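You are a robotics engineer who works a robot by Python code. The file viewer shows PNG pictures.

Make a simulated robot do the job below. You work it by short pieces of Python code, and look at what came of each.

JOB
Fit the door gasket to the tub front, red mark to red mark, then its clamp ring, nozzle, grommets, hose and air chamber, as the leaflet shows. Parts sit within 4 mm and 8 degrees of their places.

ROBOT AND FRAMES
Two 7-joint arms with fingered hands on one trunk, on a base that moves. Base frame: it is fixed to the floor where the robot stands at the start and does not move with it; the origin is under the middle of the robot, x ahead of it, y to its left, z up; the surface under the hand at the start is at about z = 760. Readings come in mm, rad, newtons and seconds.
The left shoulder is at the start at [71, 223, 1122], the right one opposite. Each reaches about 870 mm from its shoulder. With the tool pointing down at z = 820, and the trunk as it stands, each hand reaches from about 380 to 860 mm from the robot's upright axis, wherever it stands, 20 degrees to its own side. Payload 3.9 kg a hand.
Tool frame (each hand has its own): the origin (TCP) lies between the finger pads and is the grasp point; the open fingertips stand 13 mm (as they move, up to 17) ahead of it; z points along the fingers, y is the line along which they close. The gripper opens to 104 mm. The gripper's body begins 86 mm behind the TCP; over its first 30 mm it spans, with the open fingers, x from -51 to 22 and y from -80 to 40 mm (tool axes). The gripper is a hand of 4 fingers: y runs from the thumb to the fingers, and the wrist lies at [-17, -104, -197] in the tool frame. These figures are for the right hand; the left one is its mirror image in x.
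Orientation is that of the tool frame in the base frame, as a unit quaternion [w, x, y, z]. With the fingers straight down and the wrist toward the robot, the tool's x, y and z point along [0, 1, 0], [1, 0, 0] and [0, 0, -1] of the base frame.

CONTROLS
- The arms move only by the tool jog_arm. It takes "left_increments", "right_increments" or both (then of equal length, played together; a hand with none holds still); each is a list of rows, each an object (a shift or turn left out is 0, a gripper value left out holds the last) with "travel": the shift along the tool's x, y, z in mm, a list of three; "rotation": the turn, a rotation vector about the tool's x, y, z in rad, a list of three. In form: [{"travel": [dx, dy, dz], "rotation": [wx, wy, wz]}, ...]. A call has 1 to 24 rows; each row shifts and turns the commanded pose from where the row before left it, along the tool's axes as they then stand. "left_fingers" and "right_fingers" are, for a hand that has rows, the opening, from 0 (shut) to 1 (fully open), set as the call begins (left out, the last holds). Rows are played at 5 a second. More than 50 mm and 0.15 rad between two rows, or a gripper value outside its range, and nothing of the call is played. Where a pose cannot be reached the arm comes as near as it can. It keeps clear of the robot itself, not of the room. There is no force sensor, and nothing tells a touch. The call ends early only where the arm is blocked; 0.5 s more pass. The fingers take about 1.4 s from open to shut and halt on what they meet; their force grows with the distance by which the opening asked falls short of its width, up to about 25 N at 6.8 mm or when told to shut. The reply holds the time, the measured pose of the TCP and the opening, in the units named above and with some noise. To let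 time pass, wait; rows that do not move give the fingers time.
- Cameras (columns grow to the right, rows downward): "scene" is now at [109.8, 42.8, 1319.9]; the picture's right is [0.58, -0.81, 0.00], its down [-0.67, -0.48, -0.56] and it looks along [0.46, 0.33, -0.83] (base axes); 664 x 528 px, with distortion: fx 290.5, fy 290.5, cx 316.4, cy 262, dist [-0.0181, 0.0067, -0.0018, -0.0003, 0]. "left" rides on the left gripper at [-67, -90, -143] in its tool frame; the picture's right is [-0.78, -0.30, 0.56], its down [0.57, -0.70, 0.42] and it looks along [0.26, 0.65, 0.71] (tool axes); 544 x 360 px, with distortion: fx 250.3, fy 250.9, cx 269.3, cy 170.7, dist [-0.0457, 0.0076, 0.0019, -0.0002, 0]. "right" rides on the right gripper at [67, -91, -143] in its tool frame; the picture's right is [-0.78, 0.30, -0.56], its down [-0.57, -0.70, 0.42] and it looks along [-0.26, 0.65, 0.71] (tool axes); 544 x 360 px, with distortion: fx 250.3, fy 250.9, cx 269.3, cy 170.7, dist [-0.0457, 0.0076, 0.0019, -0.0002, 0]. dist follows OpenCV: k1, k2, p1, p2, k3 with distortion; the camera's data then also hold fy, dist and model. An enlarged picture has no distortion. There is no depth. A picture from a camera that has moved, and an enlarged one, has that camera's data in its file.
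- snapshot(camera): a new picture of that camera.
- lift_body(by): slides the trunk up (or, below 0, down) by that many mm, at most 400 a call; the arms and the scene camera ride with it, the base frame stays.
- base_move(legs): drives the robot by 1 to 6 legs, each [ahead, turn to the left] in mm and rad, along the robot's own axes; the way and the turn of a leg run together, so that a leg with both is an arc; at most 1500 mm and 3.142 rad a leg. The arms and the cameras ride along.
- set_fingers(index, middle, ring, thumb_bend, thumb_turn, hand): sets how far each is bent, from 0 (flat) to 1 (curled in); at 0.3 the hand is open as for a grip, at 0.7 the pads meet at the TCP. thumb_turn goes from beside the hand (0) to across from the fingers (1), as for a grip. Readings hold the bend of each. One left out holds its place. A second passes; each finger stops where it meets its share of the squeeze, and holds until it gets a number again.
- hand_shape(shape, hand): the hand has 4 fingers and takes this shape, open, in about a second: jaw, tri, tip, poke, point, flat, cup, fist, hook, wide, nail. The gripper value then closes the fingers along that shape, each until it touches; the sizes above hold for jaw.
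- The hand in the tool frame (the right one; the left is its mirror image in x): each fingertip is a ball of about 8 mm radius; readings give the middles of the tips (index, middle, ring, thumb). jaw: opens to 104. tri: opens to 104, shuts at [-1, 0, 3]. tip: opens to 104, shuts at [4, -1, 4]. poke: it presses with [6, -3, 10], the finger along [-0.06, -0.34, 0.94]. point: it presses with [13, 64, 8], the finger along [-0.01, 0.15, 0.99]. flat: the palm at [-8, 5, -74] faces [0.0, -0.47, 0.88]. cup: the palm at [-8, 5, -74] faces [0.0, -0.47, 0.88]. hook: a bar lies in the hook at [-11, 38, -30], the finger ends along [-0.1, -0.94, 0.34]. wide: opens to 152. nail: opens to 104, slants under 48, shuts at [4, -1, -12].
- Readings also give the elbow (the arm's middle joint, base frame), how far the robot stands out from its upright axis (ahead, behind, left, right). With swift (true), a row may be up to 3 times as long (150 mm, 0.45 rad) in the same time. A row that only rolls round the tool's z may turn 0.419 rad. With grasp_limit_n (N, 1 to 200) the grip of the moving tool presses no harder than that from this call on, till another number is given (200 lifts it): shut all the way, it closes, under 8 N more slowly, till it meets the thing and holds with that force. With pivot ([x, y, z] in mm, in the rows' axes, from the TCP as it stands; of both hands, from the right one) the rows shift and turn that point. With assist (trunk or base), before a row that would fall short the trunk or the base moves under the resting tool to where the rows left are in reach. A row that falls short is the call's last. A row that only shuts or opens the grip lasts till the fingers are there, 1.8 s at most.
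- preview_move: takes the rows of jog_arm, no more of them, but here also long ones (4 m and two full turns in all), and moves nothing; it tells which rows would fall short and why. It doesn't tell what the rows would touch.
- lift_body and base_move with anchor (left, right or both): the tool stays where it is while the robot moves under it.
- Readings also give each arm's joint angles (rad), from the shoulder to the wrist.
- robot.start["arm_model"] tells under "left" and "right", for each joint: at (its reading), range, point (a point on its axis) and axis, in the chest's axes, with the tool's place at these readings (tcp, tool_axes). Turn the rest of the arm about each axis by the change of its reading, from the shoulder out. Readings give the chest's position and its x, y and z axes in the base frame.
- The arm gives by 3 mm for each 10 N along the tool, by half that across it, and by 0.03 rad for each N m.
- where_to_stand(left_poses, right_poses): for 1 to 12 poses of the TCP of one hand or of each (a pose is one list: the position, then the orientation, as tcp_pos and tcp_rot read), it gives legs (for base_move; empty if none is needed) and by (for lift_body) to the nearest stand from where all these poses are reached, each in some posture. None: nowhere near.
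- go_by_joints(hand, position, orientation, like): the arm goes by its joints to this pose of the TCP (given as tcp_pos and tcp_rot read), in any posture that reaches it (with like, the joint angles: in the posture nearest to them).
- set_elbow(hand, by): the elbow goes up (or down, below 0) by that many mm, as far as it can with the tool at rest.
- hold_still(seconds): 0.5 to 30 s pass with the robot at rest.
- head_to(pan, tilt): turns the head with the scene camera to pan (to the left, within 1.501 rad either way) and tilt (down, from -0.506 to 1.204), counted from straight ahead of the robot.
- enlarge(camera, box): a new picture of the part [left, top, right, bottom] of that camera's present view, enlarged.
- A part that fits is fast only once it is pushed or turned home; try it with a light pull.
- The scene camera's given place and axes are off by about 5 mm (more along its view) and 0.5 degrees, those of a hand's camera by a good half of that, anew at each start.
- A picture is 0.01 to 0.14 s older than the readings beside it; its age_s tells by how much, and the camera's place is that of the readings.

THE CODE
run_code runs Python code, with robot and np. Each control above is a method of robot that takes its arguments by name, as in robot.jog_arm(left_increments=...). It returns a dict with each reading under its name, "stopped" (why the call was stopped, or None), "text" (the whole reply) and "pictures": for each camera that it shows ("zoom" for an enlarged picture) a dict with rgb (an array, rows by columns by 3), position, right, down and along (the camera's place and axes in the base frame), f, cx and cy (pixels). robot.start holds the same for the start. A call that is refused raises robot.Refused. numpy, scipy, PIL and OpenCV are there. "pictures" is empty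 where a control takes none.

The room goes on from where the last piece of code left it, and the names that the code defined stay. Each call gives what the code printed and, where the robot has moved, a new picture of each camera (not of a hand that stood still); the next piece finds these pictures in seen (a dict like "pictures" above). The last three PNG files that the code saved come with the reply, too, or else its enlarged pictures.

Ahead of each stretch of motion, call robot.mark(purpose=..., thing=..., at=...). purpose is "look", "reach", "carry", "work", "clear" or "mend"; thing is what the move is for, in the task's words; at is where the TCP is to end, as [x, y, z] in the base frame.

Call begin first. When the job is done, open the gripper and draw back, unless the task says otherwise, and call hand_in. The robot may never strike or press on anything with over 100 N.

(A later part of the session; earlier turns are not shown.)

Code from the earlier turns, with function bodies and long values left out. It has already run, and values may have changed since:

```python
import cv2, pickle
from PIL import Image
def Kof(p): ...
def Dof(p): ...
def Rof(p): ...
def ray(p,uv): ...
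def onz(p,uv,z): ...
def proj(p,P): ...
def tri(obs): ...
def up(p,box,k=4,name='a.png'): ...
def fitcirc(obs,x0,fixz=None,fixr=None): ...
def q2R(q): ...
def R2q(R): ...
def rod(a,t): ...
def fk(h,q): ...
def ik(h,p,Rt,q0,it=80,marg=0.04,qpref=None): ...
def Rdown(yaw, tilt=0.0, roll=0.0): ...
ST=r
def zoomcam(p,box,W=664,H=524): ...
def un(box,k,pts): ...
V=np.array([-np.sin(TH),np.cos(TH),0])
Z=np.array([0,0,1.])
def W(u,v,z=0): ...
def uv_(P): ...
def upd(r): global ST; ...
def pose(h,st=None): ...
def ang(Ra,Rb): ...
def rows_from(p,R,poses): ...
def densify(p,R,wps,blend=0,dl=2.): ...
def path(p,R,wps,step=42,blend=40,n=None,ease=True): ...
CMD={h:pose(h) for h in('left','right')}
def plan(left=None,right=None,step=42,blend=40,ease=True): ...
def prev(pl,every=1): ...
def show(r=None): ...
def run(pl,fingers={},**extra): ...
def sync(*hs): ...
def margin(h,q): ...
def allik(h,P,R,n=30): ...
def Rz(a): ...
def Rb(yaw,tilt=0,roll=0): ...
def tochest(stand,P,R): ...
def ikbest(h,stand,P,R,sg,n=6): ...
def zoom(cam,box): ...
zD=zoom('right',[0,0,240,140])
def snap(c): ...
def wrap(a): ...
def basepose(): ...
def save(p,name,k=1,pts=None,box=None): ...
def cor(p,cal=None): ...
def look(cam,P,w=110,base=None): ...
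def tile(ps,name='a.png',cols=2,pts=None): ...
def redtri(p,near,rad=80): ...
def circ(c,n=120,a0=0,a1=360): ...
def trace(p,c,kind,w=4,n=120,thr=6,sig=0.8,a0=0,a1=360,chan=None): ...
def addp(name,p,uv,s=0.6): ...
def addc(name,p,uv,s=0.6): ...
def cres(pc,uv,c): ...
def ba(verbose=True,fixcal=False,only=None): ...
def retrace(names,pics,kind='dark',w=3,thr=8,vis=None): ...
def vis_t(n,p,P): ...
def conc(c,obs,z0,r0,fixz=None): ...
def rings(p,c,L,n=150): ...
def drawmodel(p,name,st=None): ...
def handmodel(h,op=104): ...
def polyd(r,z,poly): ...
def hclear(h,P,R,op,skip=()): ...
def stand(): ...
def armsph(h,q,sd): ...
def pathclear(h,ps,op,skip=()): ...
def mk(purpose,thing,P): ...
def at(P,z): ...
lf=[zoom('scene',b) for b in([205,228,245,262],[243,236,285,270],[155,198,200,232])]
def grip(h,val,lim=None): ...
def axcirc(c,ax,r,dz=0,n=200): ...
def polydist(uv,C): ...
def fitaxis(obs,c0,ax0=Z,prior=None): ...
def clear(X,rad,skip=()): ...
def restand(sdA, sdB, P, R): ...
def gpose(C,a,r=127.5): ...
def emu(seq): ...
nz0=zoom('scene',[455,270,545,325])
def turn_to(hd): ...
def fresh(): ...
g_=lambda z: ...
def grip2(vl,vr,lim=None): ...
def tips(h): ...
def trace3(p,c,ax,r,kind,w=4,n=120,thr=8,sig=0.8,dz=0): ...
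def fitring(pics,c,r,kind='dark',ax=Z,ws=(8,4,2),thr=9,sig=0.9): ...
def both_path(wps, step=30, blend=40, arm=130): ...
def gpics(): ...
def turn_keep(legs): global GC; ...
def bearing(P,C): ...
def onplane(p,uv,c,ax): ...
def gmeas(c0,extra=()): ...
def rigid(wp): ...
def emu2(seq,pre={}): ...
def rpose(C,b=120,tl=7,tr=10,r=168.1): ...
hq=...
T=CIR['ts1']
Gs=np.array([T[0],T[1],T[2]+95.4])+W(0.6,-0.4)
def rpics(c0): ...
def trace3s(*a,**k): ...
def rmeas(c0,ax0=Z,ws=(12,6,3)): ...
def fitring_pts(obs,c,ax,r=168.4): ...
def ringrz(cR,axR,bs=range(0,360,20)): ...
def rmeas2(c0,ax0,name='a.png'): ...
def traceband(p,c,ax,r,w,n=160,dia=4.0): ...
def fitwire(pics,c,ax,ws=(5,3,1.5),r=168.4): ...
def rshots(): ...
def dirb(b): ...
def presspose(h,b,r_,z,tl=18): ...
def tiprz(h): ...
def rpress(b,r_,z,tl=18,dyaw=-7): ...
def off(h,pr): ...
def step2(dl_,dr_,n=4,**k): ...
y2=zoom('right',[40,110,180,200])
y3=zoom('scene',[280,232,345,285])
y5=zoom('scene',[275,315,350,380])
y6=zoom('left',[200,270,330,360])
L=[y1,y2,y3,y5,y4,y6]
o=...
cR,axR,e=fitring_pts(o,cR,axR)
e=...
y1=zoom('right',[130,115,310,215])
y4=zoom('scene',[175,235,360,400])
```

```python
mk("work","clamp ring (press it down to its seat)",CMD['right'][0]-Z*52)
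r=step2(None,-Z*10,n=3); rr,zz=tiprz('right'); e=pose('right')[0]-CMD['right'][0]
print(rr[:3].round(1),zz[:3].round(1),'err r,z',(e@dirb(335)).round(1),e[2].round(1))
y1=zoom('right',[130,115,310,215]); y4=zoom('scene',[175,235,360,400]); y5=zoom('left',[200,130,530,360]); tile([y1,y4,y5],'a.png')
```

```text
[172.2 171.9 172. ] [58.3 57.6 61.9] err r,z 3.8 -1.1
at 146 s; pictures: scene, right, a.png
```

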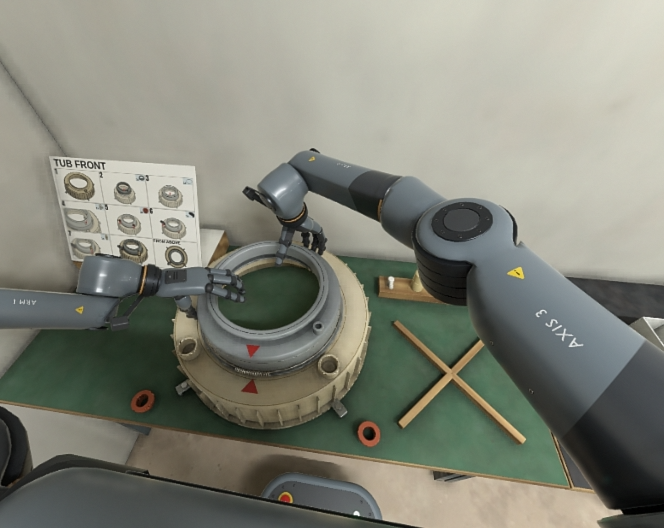

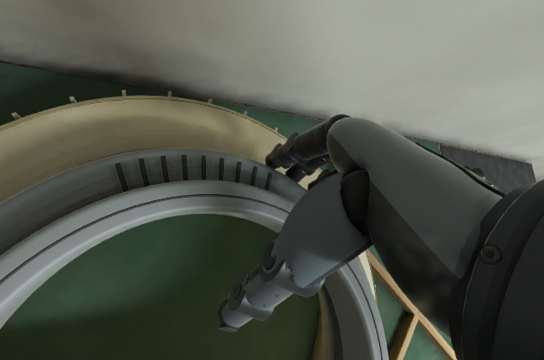

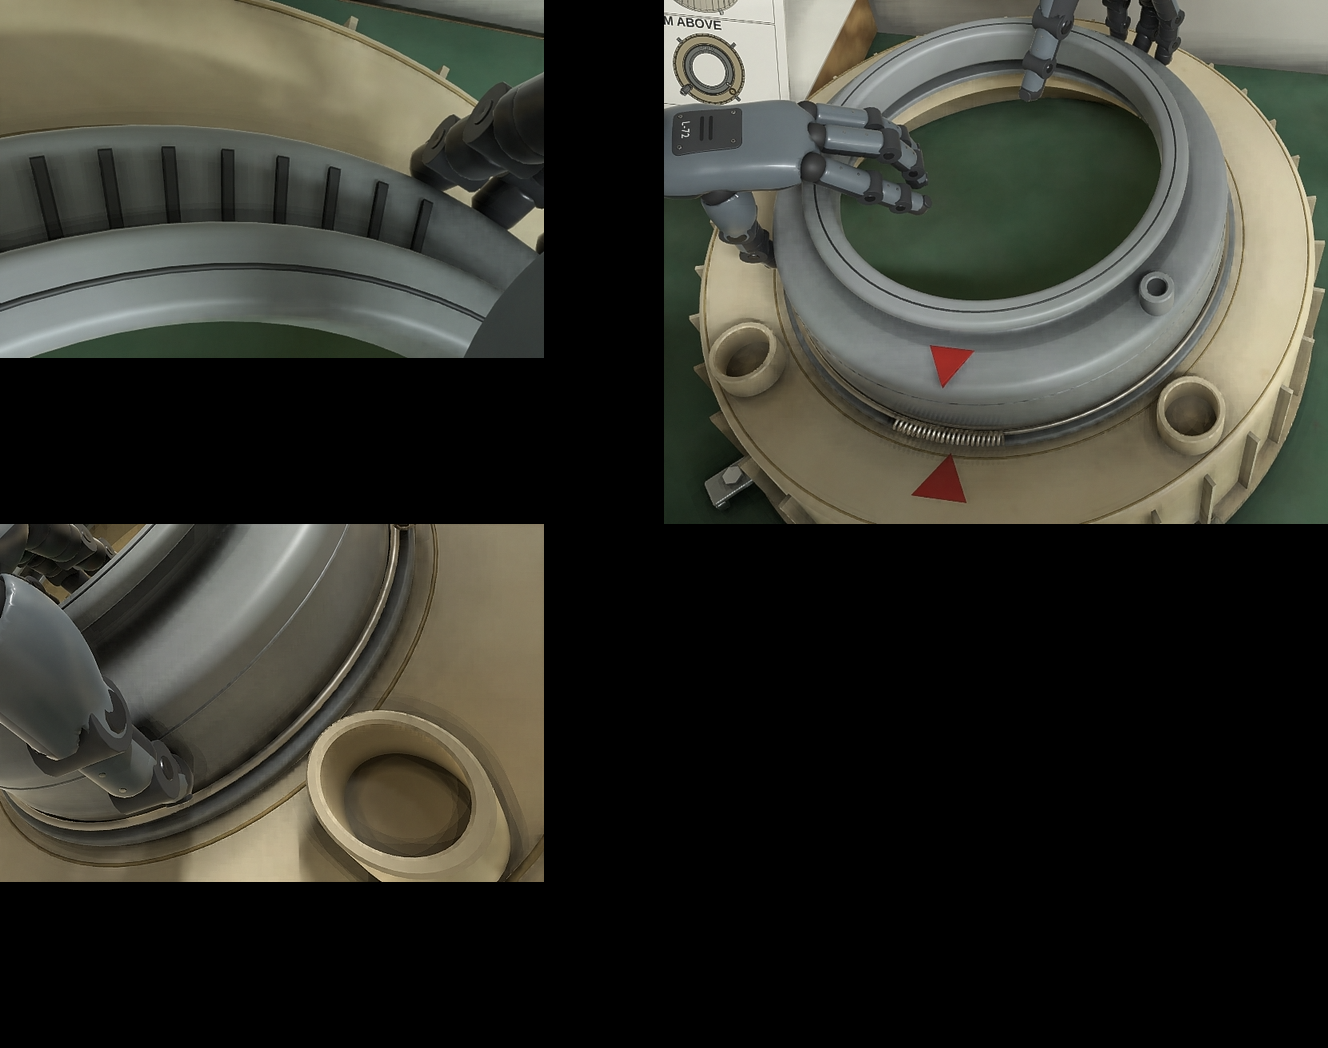

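```python
z_1=zoom('scene',[225,350,290,395]); z_2=zoom('scene',[280,320,350,380]); z_3=zoom('left',[330,180,480,320]); z_4=zoom('left',[190,270,320,360]); z_5=zoom('left',[390,60,490,150]); z_6=zoom('scene',[190,325,250,380])
L=[z_1,z_2,z_3,z_4,z_5,z_6]; tile(L,'a.png',2,[proj(cor(p),circ([Gs[0],Gs[1],T[2]+10,168.4],100)) for p in L])
```

```text
at 151 s; pictures: a.png
```

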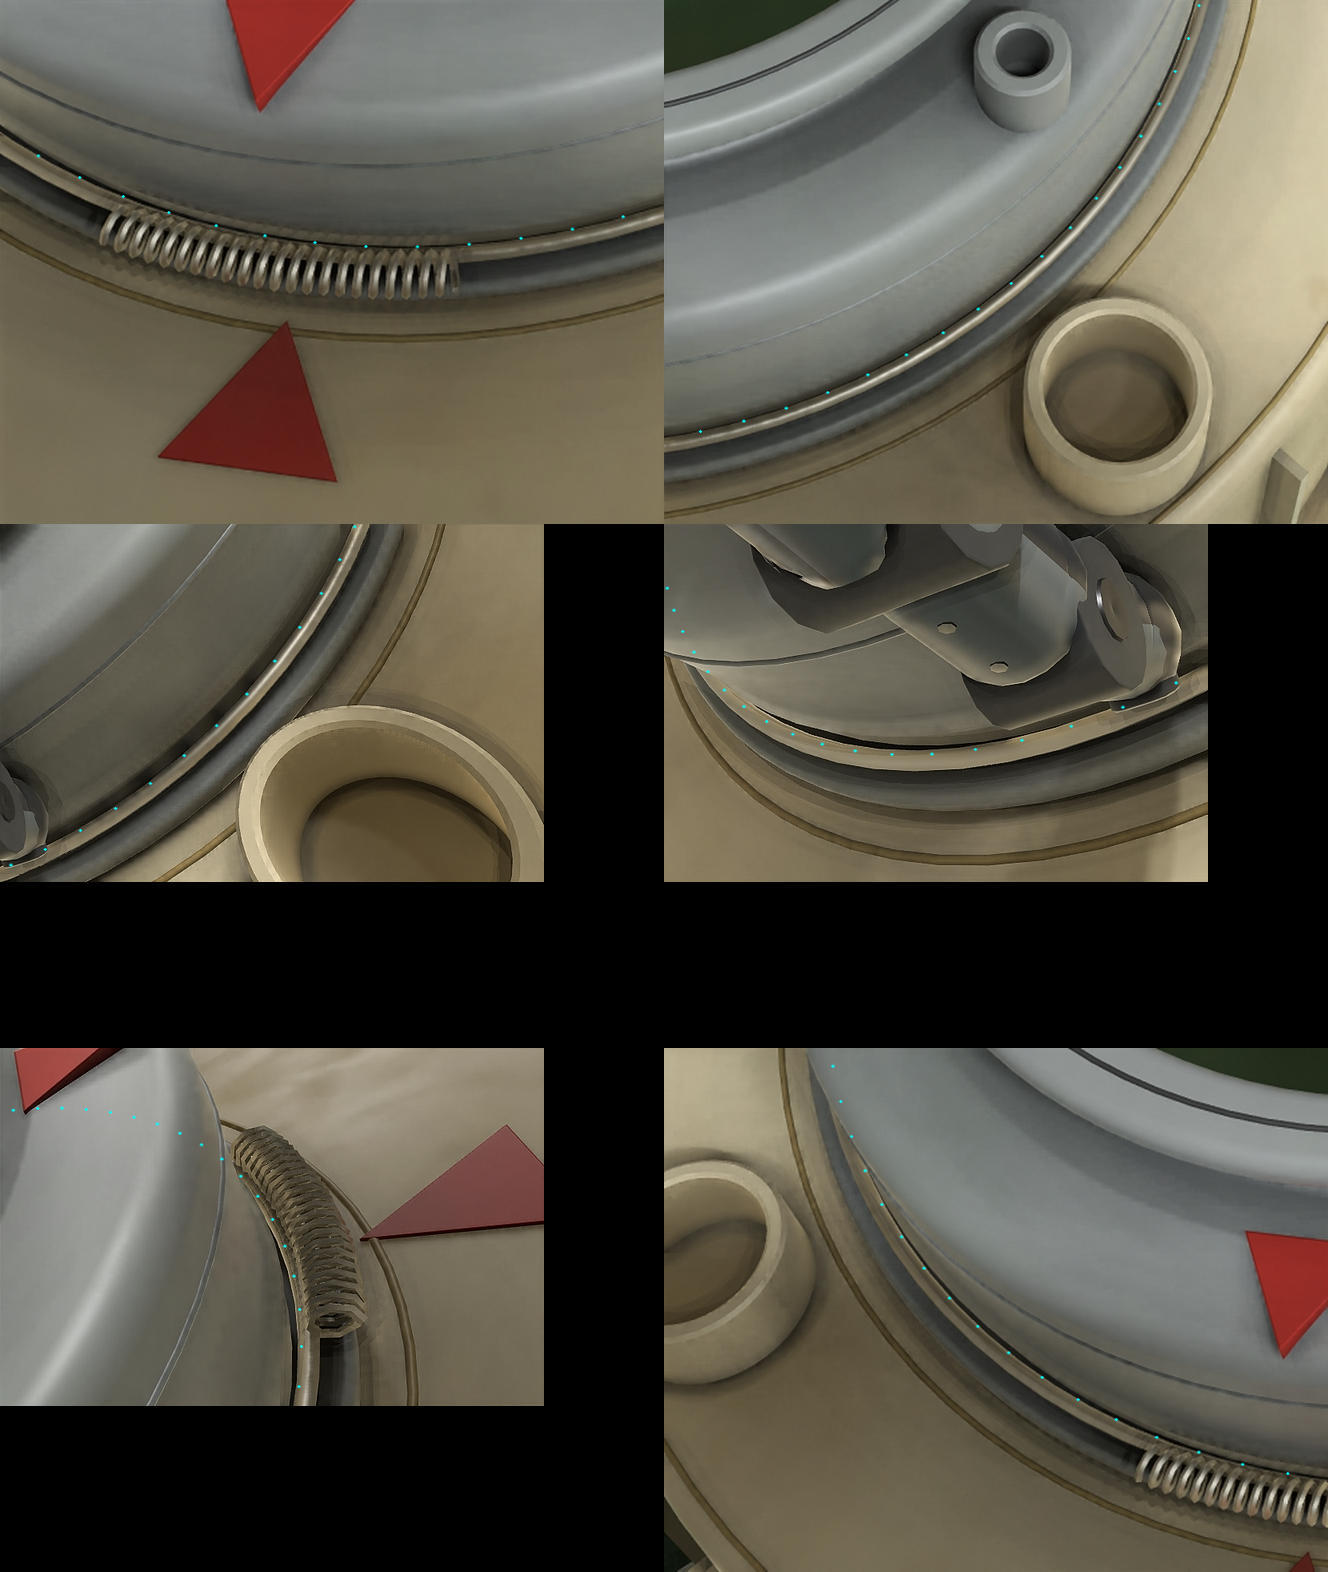

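```python
mk("work","clamp ring (press it home)",CMD['right'][0]-Z*45)
pl={}
for h,d,ss in(('left',dirb(114)*0.5-Z*17,(.1,.3,.55,.8,1)),('right',dirb(335)*2.0-Z*39,(.15,.4,.65,.87,1))):
    P,R=CMD[h]; pl[h]=[(P+d*s,R) for s in ss]; pl[h]+=[(P+d-Z*dz,R) for dz in(3,6,6)]
print(prev(pl).split('\n')[0])
r=run(pl); show()
for h in CMD: print(h,*tiprz(h))
y1=zoom('right',[130,115,310,215]); y4=zoom('scene',[175,235,360,400]); y5=zoom('left',[200,200,440,360]); tile([y1,y4,y5],'a.png')
```

```text
every row is in reach
left uv [530.8 476.2 914.7] err [ 0.3 -0.9  3.6] 0.014 w 93.3 q [1.115, 1.627, -2.04, 1.871, 0.342, 0.593, 0.632] elb [ 251.  697. 1322.]
right uv [690.7 323.4 917.2] err [ 4.  -2.3  4. ] 0.015 w 101.1 q [1.51, -0.089, -1.665, 0.368, -1.653, 1.203, -1.773] elb [ 414.  105. 1242.]
base [27.0, 209.2, 0.209] chest [25.0, 210.8, 1281.3] out [687.0, 244.0, 566.0, 301.0] t 153.7 stopped None
left [ 64.193  61.781  70.303 172.246] [53.47  53.231 57.298 16.626]
right [174.895 171.284 174.745  61.389] [18.908 18.275 22.383 56.661]
at 155 s; pictures: scene, right, left, a.png
```

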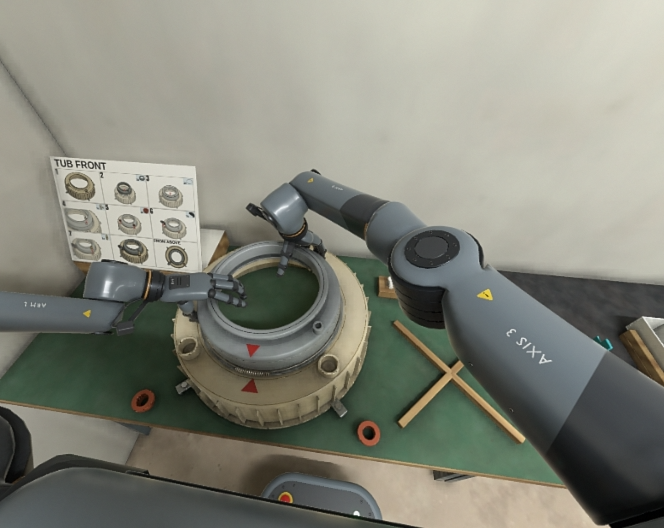

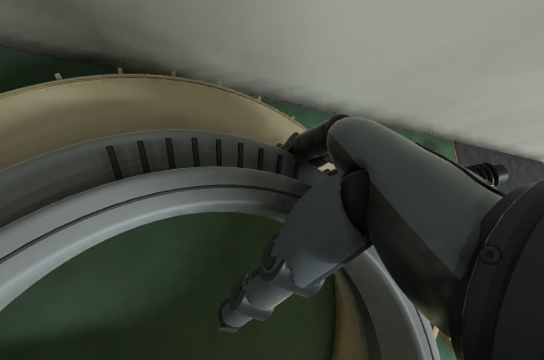

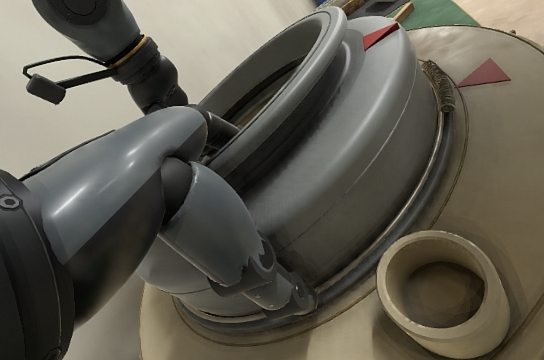

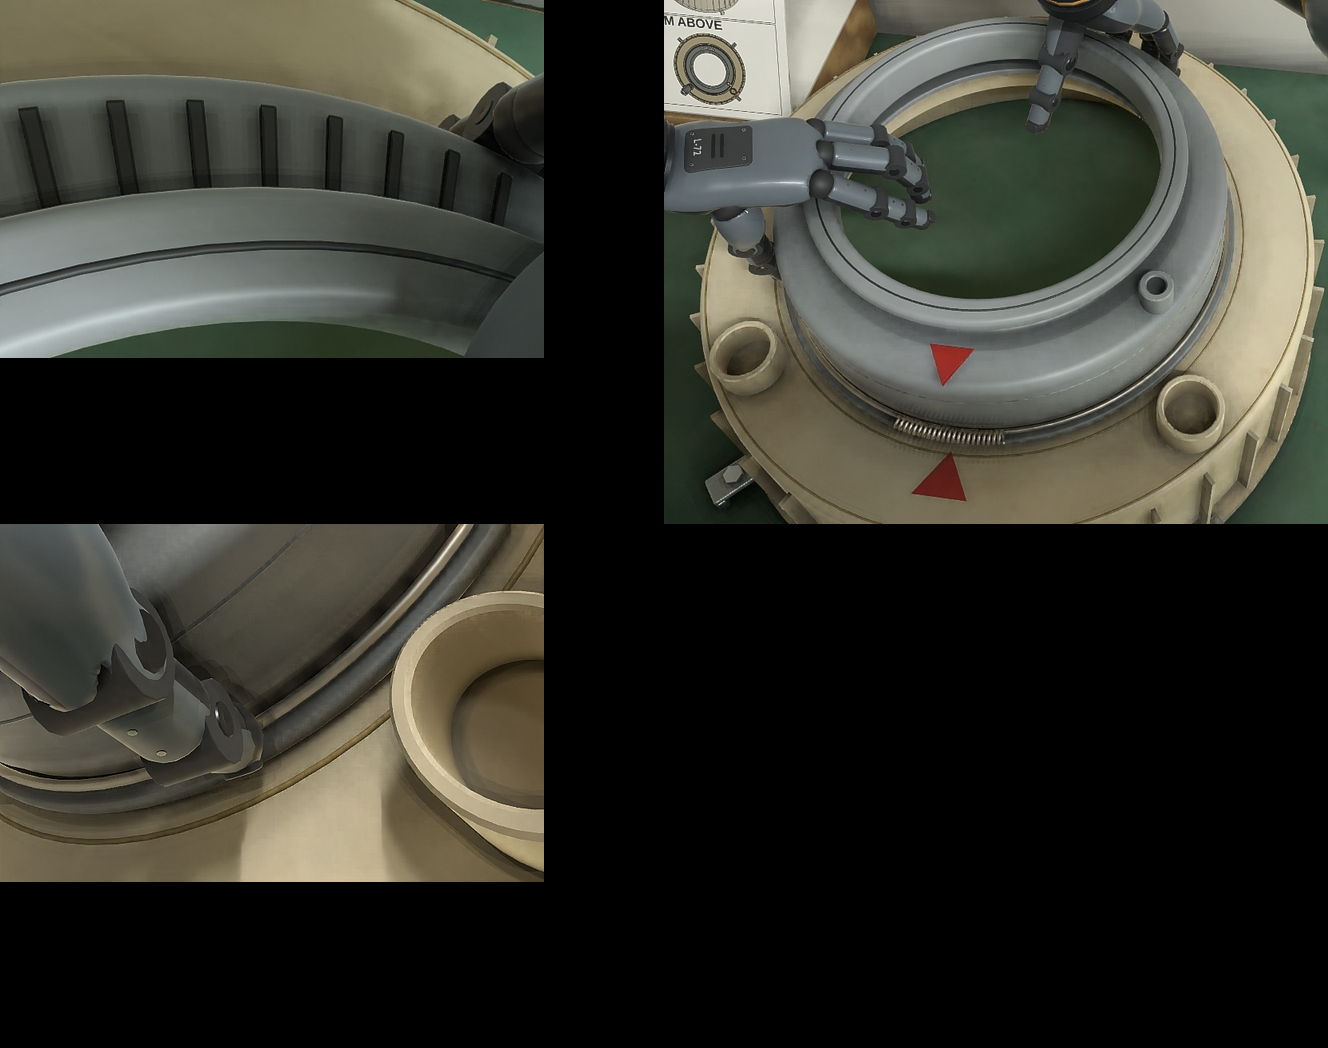

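```python
def springinfo(p,ends,tipg,tipt):
    X=onz(cor(p),ends,T[2]+9); b=[bearing(x,Gs)%360 for x in X]
    print('spring',np.round(b,2),np.mean(b).round(2),'gasket mark',(bearing(onz(cor(p),tipg,Gs[2]-31),Gs)%360).round(2),'tub mark',(bearing(onz(cor(p),tipt,T[2]+1),Gs)%360).round(2))
springinfo(z_1,[(104,228),(458,274)],(260,108),(287,322))
e1=zoom('scene',[225,350,290,395])
r=step2(-Z*3.5,-Z*3.5,n=2); show()
for h in CMD: print(h,*tiprz(h))
e2=zoom('scene',[225,350,290,395]); tile([z_1,e1,e2],'a.png',2)
```

```text
spring [166.81 191.48] 179.15 gasket mark 180.29 tub mark 180.17
left uv [530.1 477.4 911.1] err [-0.7  0.1  3.5] 0.016 w 93.8 q [1.108, 1.62, -2.04, 1.862, 0.346, 0.593, 0.627] elb [ 251.  697. 1322.]
right uv [689.5 325.1 916.7] err [ 2.5 -0.9  7. ] 0.022 w 103.4 q [1.508, -0.093, -1.667, 0.365, -1.656, 1.199, -1.772] elb [ 416.  102. 1240.]
base [27.0, 209.2, 0.209] chest [23.7, 210.1, 1280.4] out [687.0, 244.0, 566.0, 301.0] t 158.8 stopped None
left [ 65.562  63.099  71.405 175.361] [49.744 49.474 53.512 12.687]
right [172.411 170.436 172.93   60.84 ] [19.718 17.617 22.299 55.96 ]
at 160 s; pictures: scene, left, a.png
```

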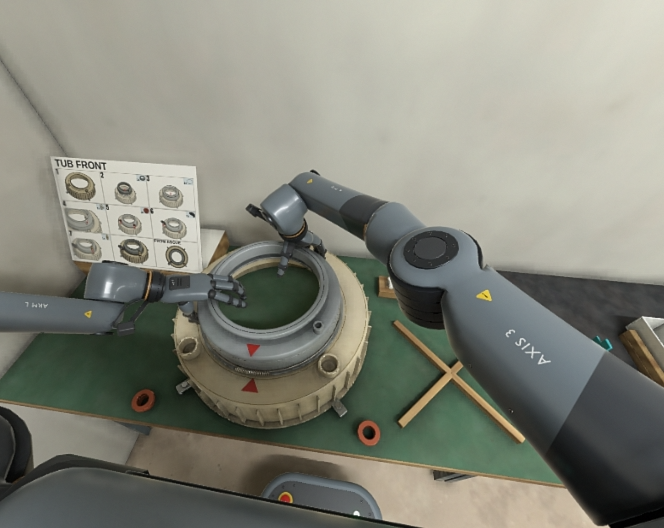

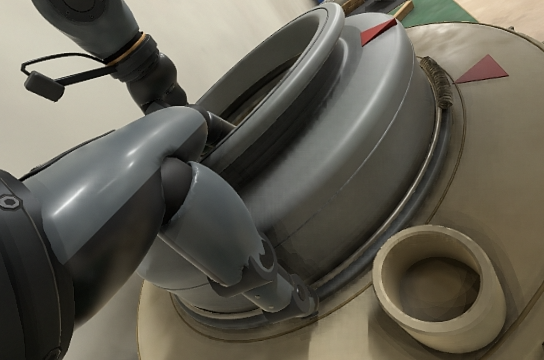

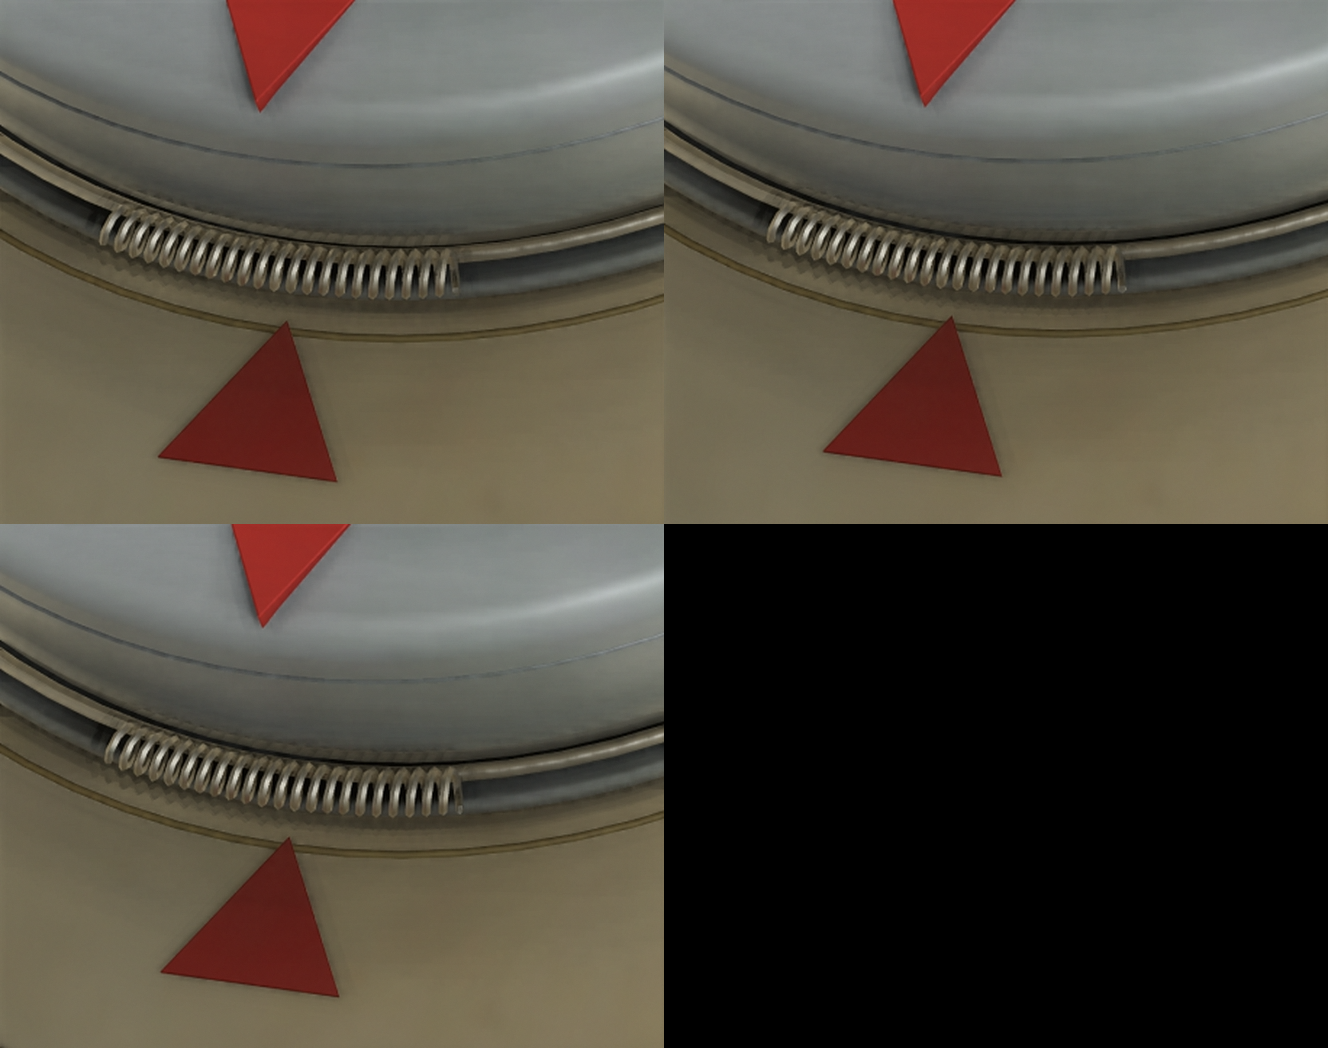

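```python
r=step2(None,-Z*3,n=1); print('right press err',(pose('right')[0]-CMD['right'][0]).round(1),tiprz('right'))
print(ST['left_fingertips'])
th=np.array(ST['left_fingertips'][3])
def lpress(b,r_,z,tl=20): R=Rb(b-180,tl); return at(Gs,T[2]+z)+dirb(b)*r_-R@th,R
wL=[lpress(114,178,25),lpress(116,179,44),lpress(130,179,44),lpress(146,179,42),lpress(155,179,28),lpress(158,179,17)]
Pr,Rr=CMD['right']
wR=[(Pr+Z*12+dirb(335)*3,Rr),(Pr+Z*60+dirb(335)*6,Rr),(Pr+Z*112+dirb(335)*6,Rr)]
pl=plan(left=wL,right=wR,step=30,blend=8); t=prev(pl); print(len(pl['left']),t,[pathclear(h,pl[h][1:],104) for h in pl])
print([round(hclear('left',*w,104),1) for w in wL])
P,R=lpress(166,179,17); print(prev({'left':pl['left']+[(P,R)]}).split('\n')[0])
```

```text
right press err [ 2.5 -1.1  8.8] (array([175.07 , 171.308, 173.024,  59.584]), array([18.935, 17.68 , 21.411, 53.691]))
[[-12.2, 58.0, 2.5], [10.9, 59.9, 3.8], [35.2, 60.3, -0.2], [0.2, -57.1, 0.8]]
10 every row is in reach
left fingertips at the last pose, as now bent (base frame): [[412.0, 488.0, 932.0], [418.0, 511.0, 931.0], [421.0, 535.0, 935.0], [306.0, 517.0, 894.0]]
right fingertips at the last pose, as now bent (base frame): [[659.0, 464.0, 997.0], [651.0, 443.0, 996.0], [645.0, 419.0, 1000.0], [548.0, 490.0, 1036.0]] [np.float64(-4.2), np.float64(-6.2)]
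[np.float64(5.3), np.float64(6.3), np.float64(6.3), np.float64(6.3), np.float64(6.3), np.float64(4.8)]
every row is in reach
at 164 s; pictures: scene
```

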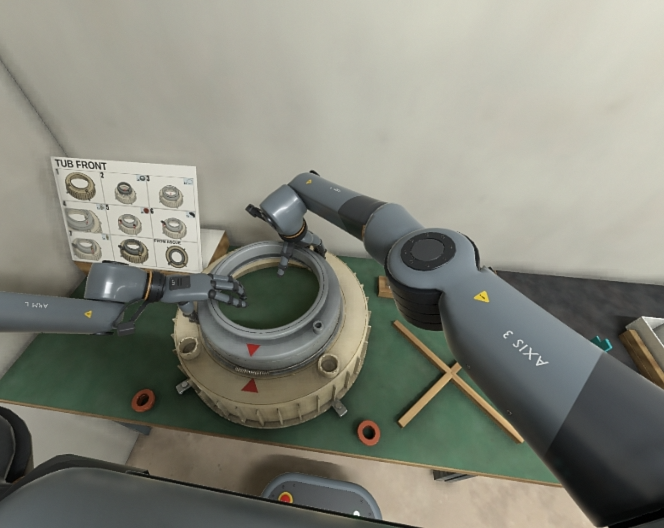

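```python
BL=W(683,1019,835); TL=W(833,1022,1092); ex=-V; ey=(TL-BL)-V*((TL-BL)@V); ey/=np.linalg.norm(ey)
def rect(p,x0,x1,y0,y1,k):
    xs=np.arange(x0,x1,1/k); ys=np.arange(y1,y0,-1/k); Xg,Yg=np.meshgrid(xs,ys); P=BL+Xg[...,None]*ex+Yg[...,None]*ey
    uv=proj(cor(p),P.reshape(-1,3)).reshape(*Xg.shape,2).astype(np.float32); return cv2.remap(p['rgb'],uv[...,0],uv[...,1],cv2.INTER_CUBIC)
im=rect(lf[1],290,390,5,95,10); Image.fromarray(im).save('a.png')
tile([hq[0],hq[1],hq[2],nz0,hq[8],hq[6]],'b.png',2)
```

```text
at 164 s; pictures: a.png, b.png
```

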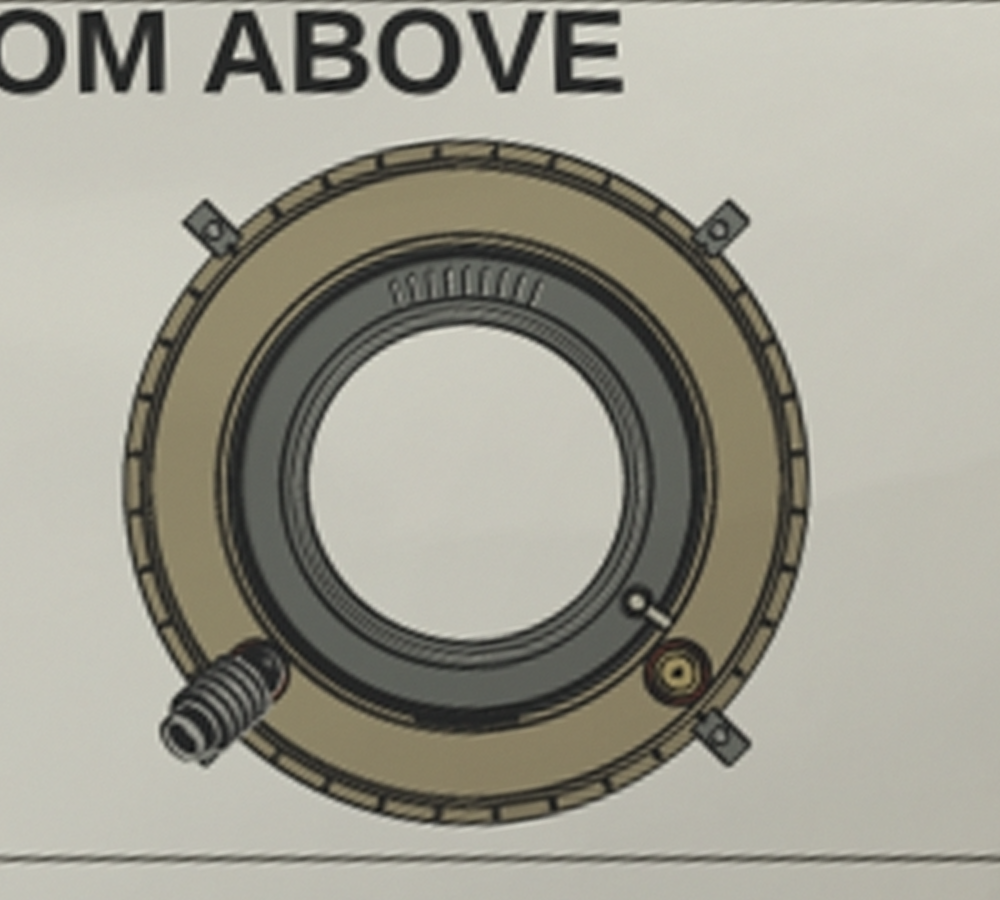

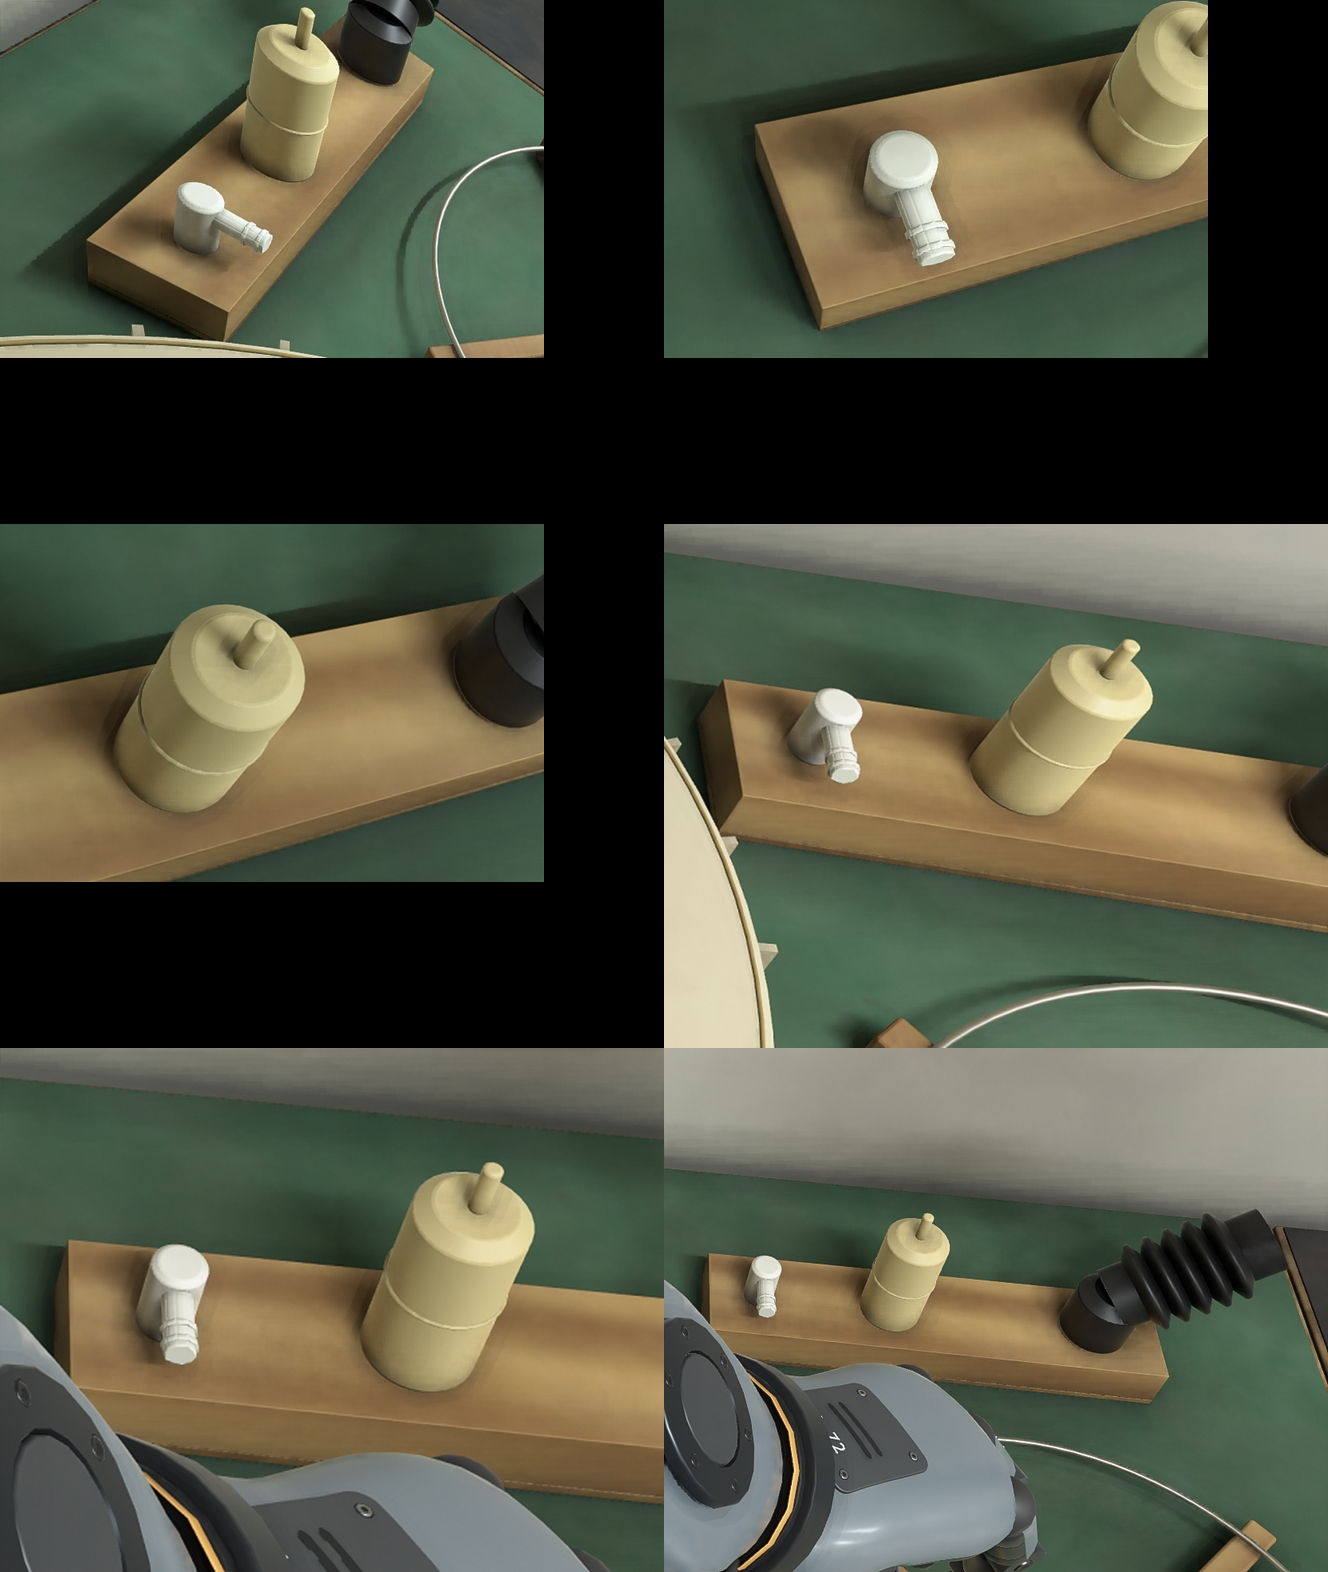

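```python
def t3(name,obs):
    X,e=tri([(cor(p),np.array(uv,float)) for p,uv in obs]); print(name,uv_(X).round(1),e); return X
Ntop=t3('nozzle top',[(hq[0],(200,197)),(hq[1],(904-664,155)),(nz0,(839-664,705-524)),(hq[8],(180,1263-1048))])
Ntip=t3('spout tip',[(hq[0],(266,243)),(hq[1],(938-664,257)),(nz0,(845-664,774-524)),(hq[8],(180,1353-1048))])
print('spout bearing',bearing(Ntip,Ntop))
Ctip=t3('chamber tip',[(hq[0],(307,11)),(hq[2],(264,629-524)),(nz0,(1131-664,645-524)),(hq[8],(493,1168-1048))])
Ctop=t3('chamber top',[(hq[0],(302,44)),(hq[2],(246,657-524)),(nz0,(1111-664,672-524)),(hq[8],(480,1205-1048))])
HB=t3('holder corner',[(hq[0],(229,312)),(hq[1],(823-664,309)),(nz0,(742-664,796-524)),(hq[8],(71,1388-1048))])
print('nozzle base',conc(Ntop,[(hq[0],[(176,240),(195,254),(215,250)]),(nz0,np.array([(788,745),(800,759),(820,764)])-[664,524]),(hq[1],np.array([(866,195),(878,211),(895,216)])-[664,0])],800,10))
print('nozzle top rim',conc(Ntop,[(hq[1],np.array([(871,160),(903,131),(938,160),(905,190)])-[664,0]),(hq[8],np.array([(153,1268),(208,1268),(180,1245)])-[0,1048])],820,10))
print('chamber base',conc(Ctip,[(hq[0],[(242,155),(262,174),(295,182)]),(nz0,np.array([(972,772),(995,803),(1040,815)])-[664,524]),(hq[8],np.array([(362,1345),(385,1378),(430,1391)])-[0,1048]),(hq[2],np.array([(116,755),(140,795),(185,811)])-[0,524])],800,19))
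print('chamber rib',conc(Ctip,[(hq[0],[(250,100),(275,125),(310,133)]),(hq[8],np.array([(385,1297),(420,1321),(460,1327)])-[0,1048]),(nz0,np.array([(1015,732),(1045,759),(1080,767)])-[664,524])],830,20))
print('chamber shoulder',conc(Ctip,[(hq[8],np.array([(415,1215),(435,1250),(480,1267),(525,1250)])-[0,1048]),(hq[2],np.array([(170,680),(200,722),(250,731),(300,695)])-[0,524]),(hq[0],[(258,55),(285,79),(320,85)])],860,19))
tile([hq[3],hq[5],hq[7],hq[4],zD],'a.png',2)
```

```text
nozzle top [756.3  57.4 815. ] [0.5, 0.8, 0.6, 0.3]
spout tip [726.   57.5 809.2] [0.2, 0.5, 0.3, 0.4]
spout bearing 179.7575317879506
chamber tip [755.6 -22.4 874.8] [0.3, 0.3, 0.4, 0.3]
chamber top [755.4 -23.1 857.8] [0.4, 0.5, 0.5, 0.3]
holder corner [725.4  87.4 786.1] [0.4, 0.7, 0.1, 0.4]
nozzle base (array([786.4,   9. ]), np.float64(0.41))
nozzle top rim (array([812.7,   9. ]), np.float64(0.21))
chamber base (array([785.8,  17.1]), np.float64(0.24))
chamber rib (array([820.5,  17.6]), np.float64(0.43))
chamber shoulder (array([849.6,  17.7]), np.float64(0.57))
at 164 s; pictures: a.png
```

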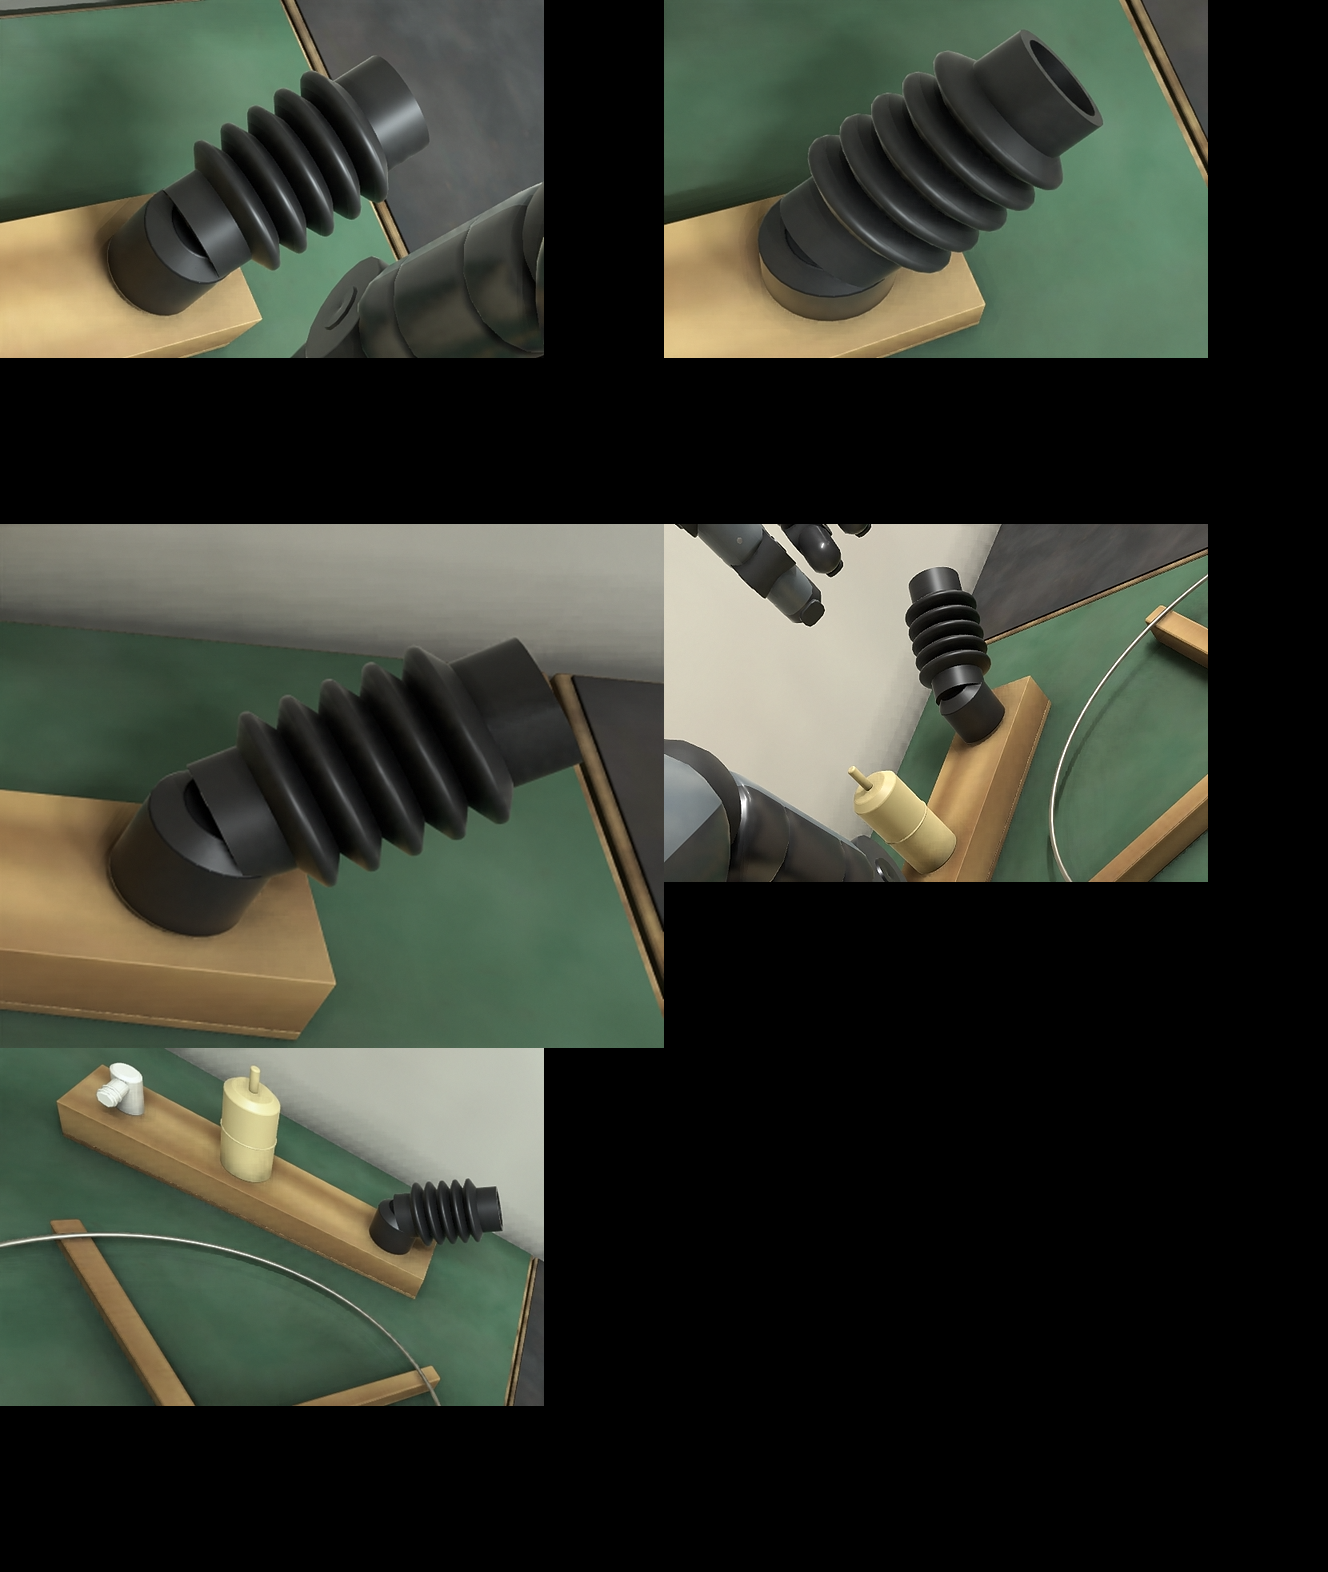

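```python
mk("work","clamp ring (try it with a light push at the spring)",pl['left'][-1][0])
r=run(pl); show(); print(tiprz('left'),bearing(tips('left')[3],Gs))
f1=zoom('scene',[215,345,290,400]); f2=zoom('left',[260,240,400,350]); tile([f1,f2],'a.png')
```

```text
left uv [465.7 415.6 915.5] err [1.3 0.8 0.5] 0.003 w 102.5 q [1.607, 1.525, -2.499, 2.506, 2.545, 0.85, -0.976] elb [ 287.  672. 1363.]
right uv [ 692.3  323.5 1016.6] err [-0.3 -0.6 -2.1] 0.002 w 102.9 q [1.672, 0.087, -1.6, 0.606, -1.597, 1.342, -1.73] elb [ 435.   73. 1305.]
base [27.1, 209.2, 0.209] chest [26.1, 212.1, 1282.6] out [690.0, 244.0, 557.0, 296.0] t 167.3 stopped None
(array([ 71.508,  67.943,  76.938, 180.457]), array([54.04 , 54.681, 58.51 , 15.859])) 157.888176989576
at 167 s; pictures: scene, right, left, a.png
```

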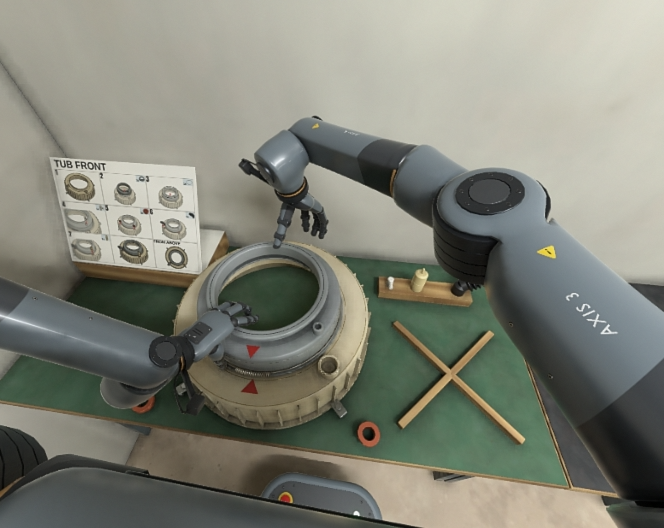

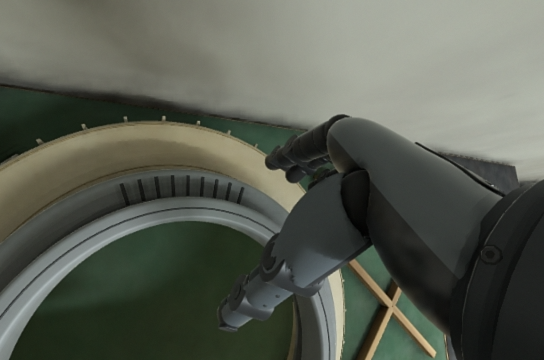

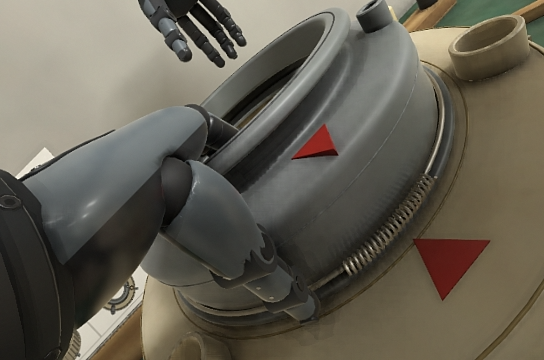

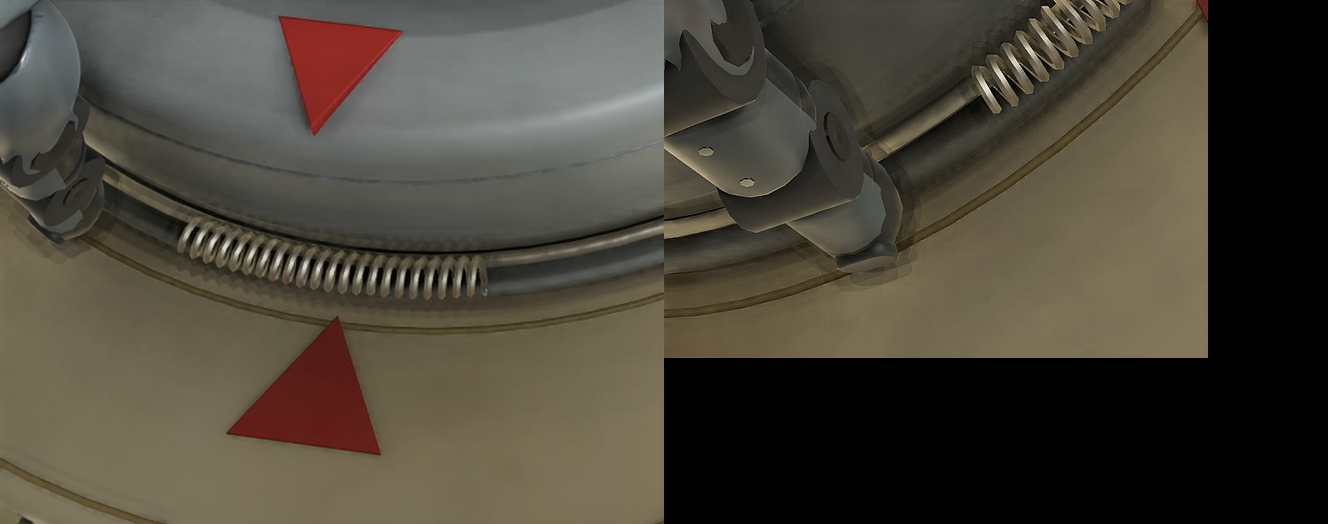

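```python
X0=tips('left')[3]; tgt=at(Gs,T[2]+15.3)+dirb(165.8)*177.5
P,R=CMD['left']; ps=[]
for s in(.35,.65,.85,1): ps.append((P+(tgt-X0)*s,R))
r=run({'left':ps}); show(); print(tiprz('left'),bearing(tips('left')[3],Gs),ST['left_fingertips'][3])
f3=zoom('scene',[215,345,290,400]); f4=zoom('left',[260,240,400,350]); tile([f3,f4],'a.png')
```

```text
left uv [464.4 398.4 914. ] err [ 3.2  8.7 -0.5] 0.005 w 102.6 q [1.676, 1.363, -2.553, 2.51, 2.601, 0.974, -0.909] elb [ 328.  651. 1368.]
right uv [ 692.4  323.2 1016.5] err [-0.2 -0.8 -2.2] 0.002 w 102.9 q [1.674, 0.091, -1.6, 0.609, -1.597, 1.342, -1.728] elb [ 435.   72. 1307.]
base [27.0, 209.2, 0.209] chest [26.1, 212.6, 1282.6] out [690.0, 244.0, 533.0, 295.0] t 168.4 stopped None
(array([ 69.472,  61.789,  65.73 , 178.137]), array([52.7  , 52.93 , 56.784, 13.515])) 162.90036480407298 [0.6, -62.5, 1.7]
at 168 s; pictures: scene, left, a.png
```

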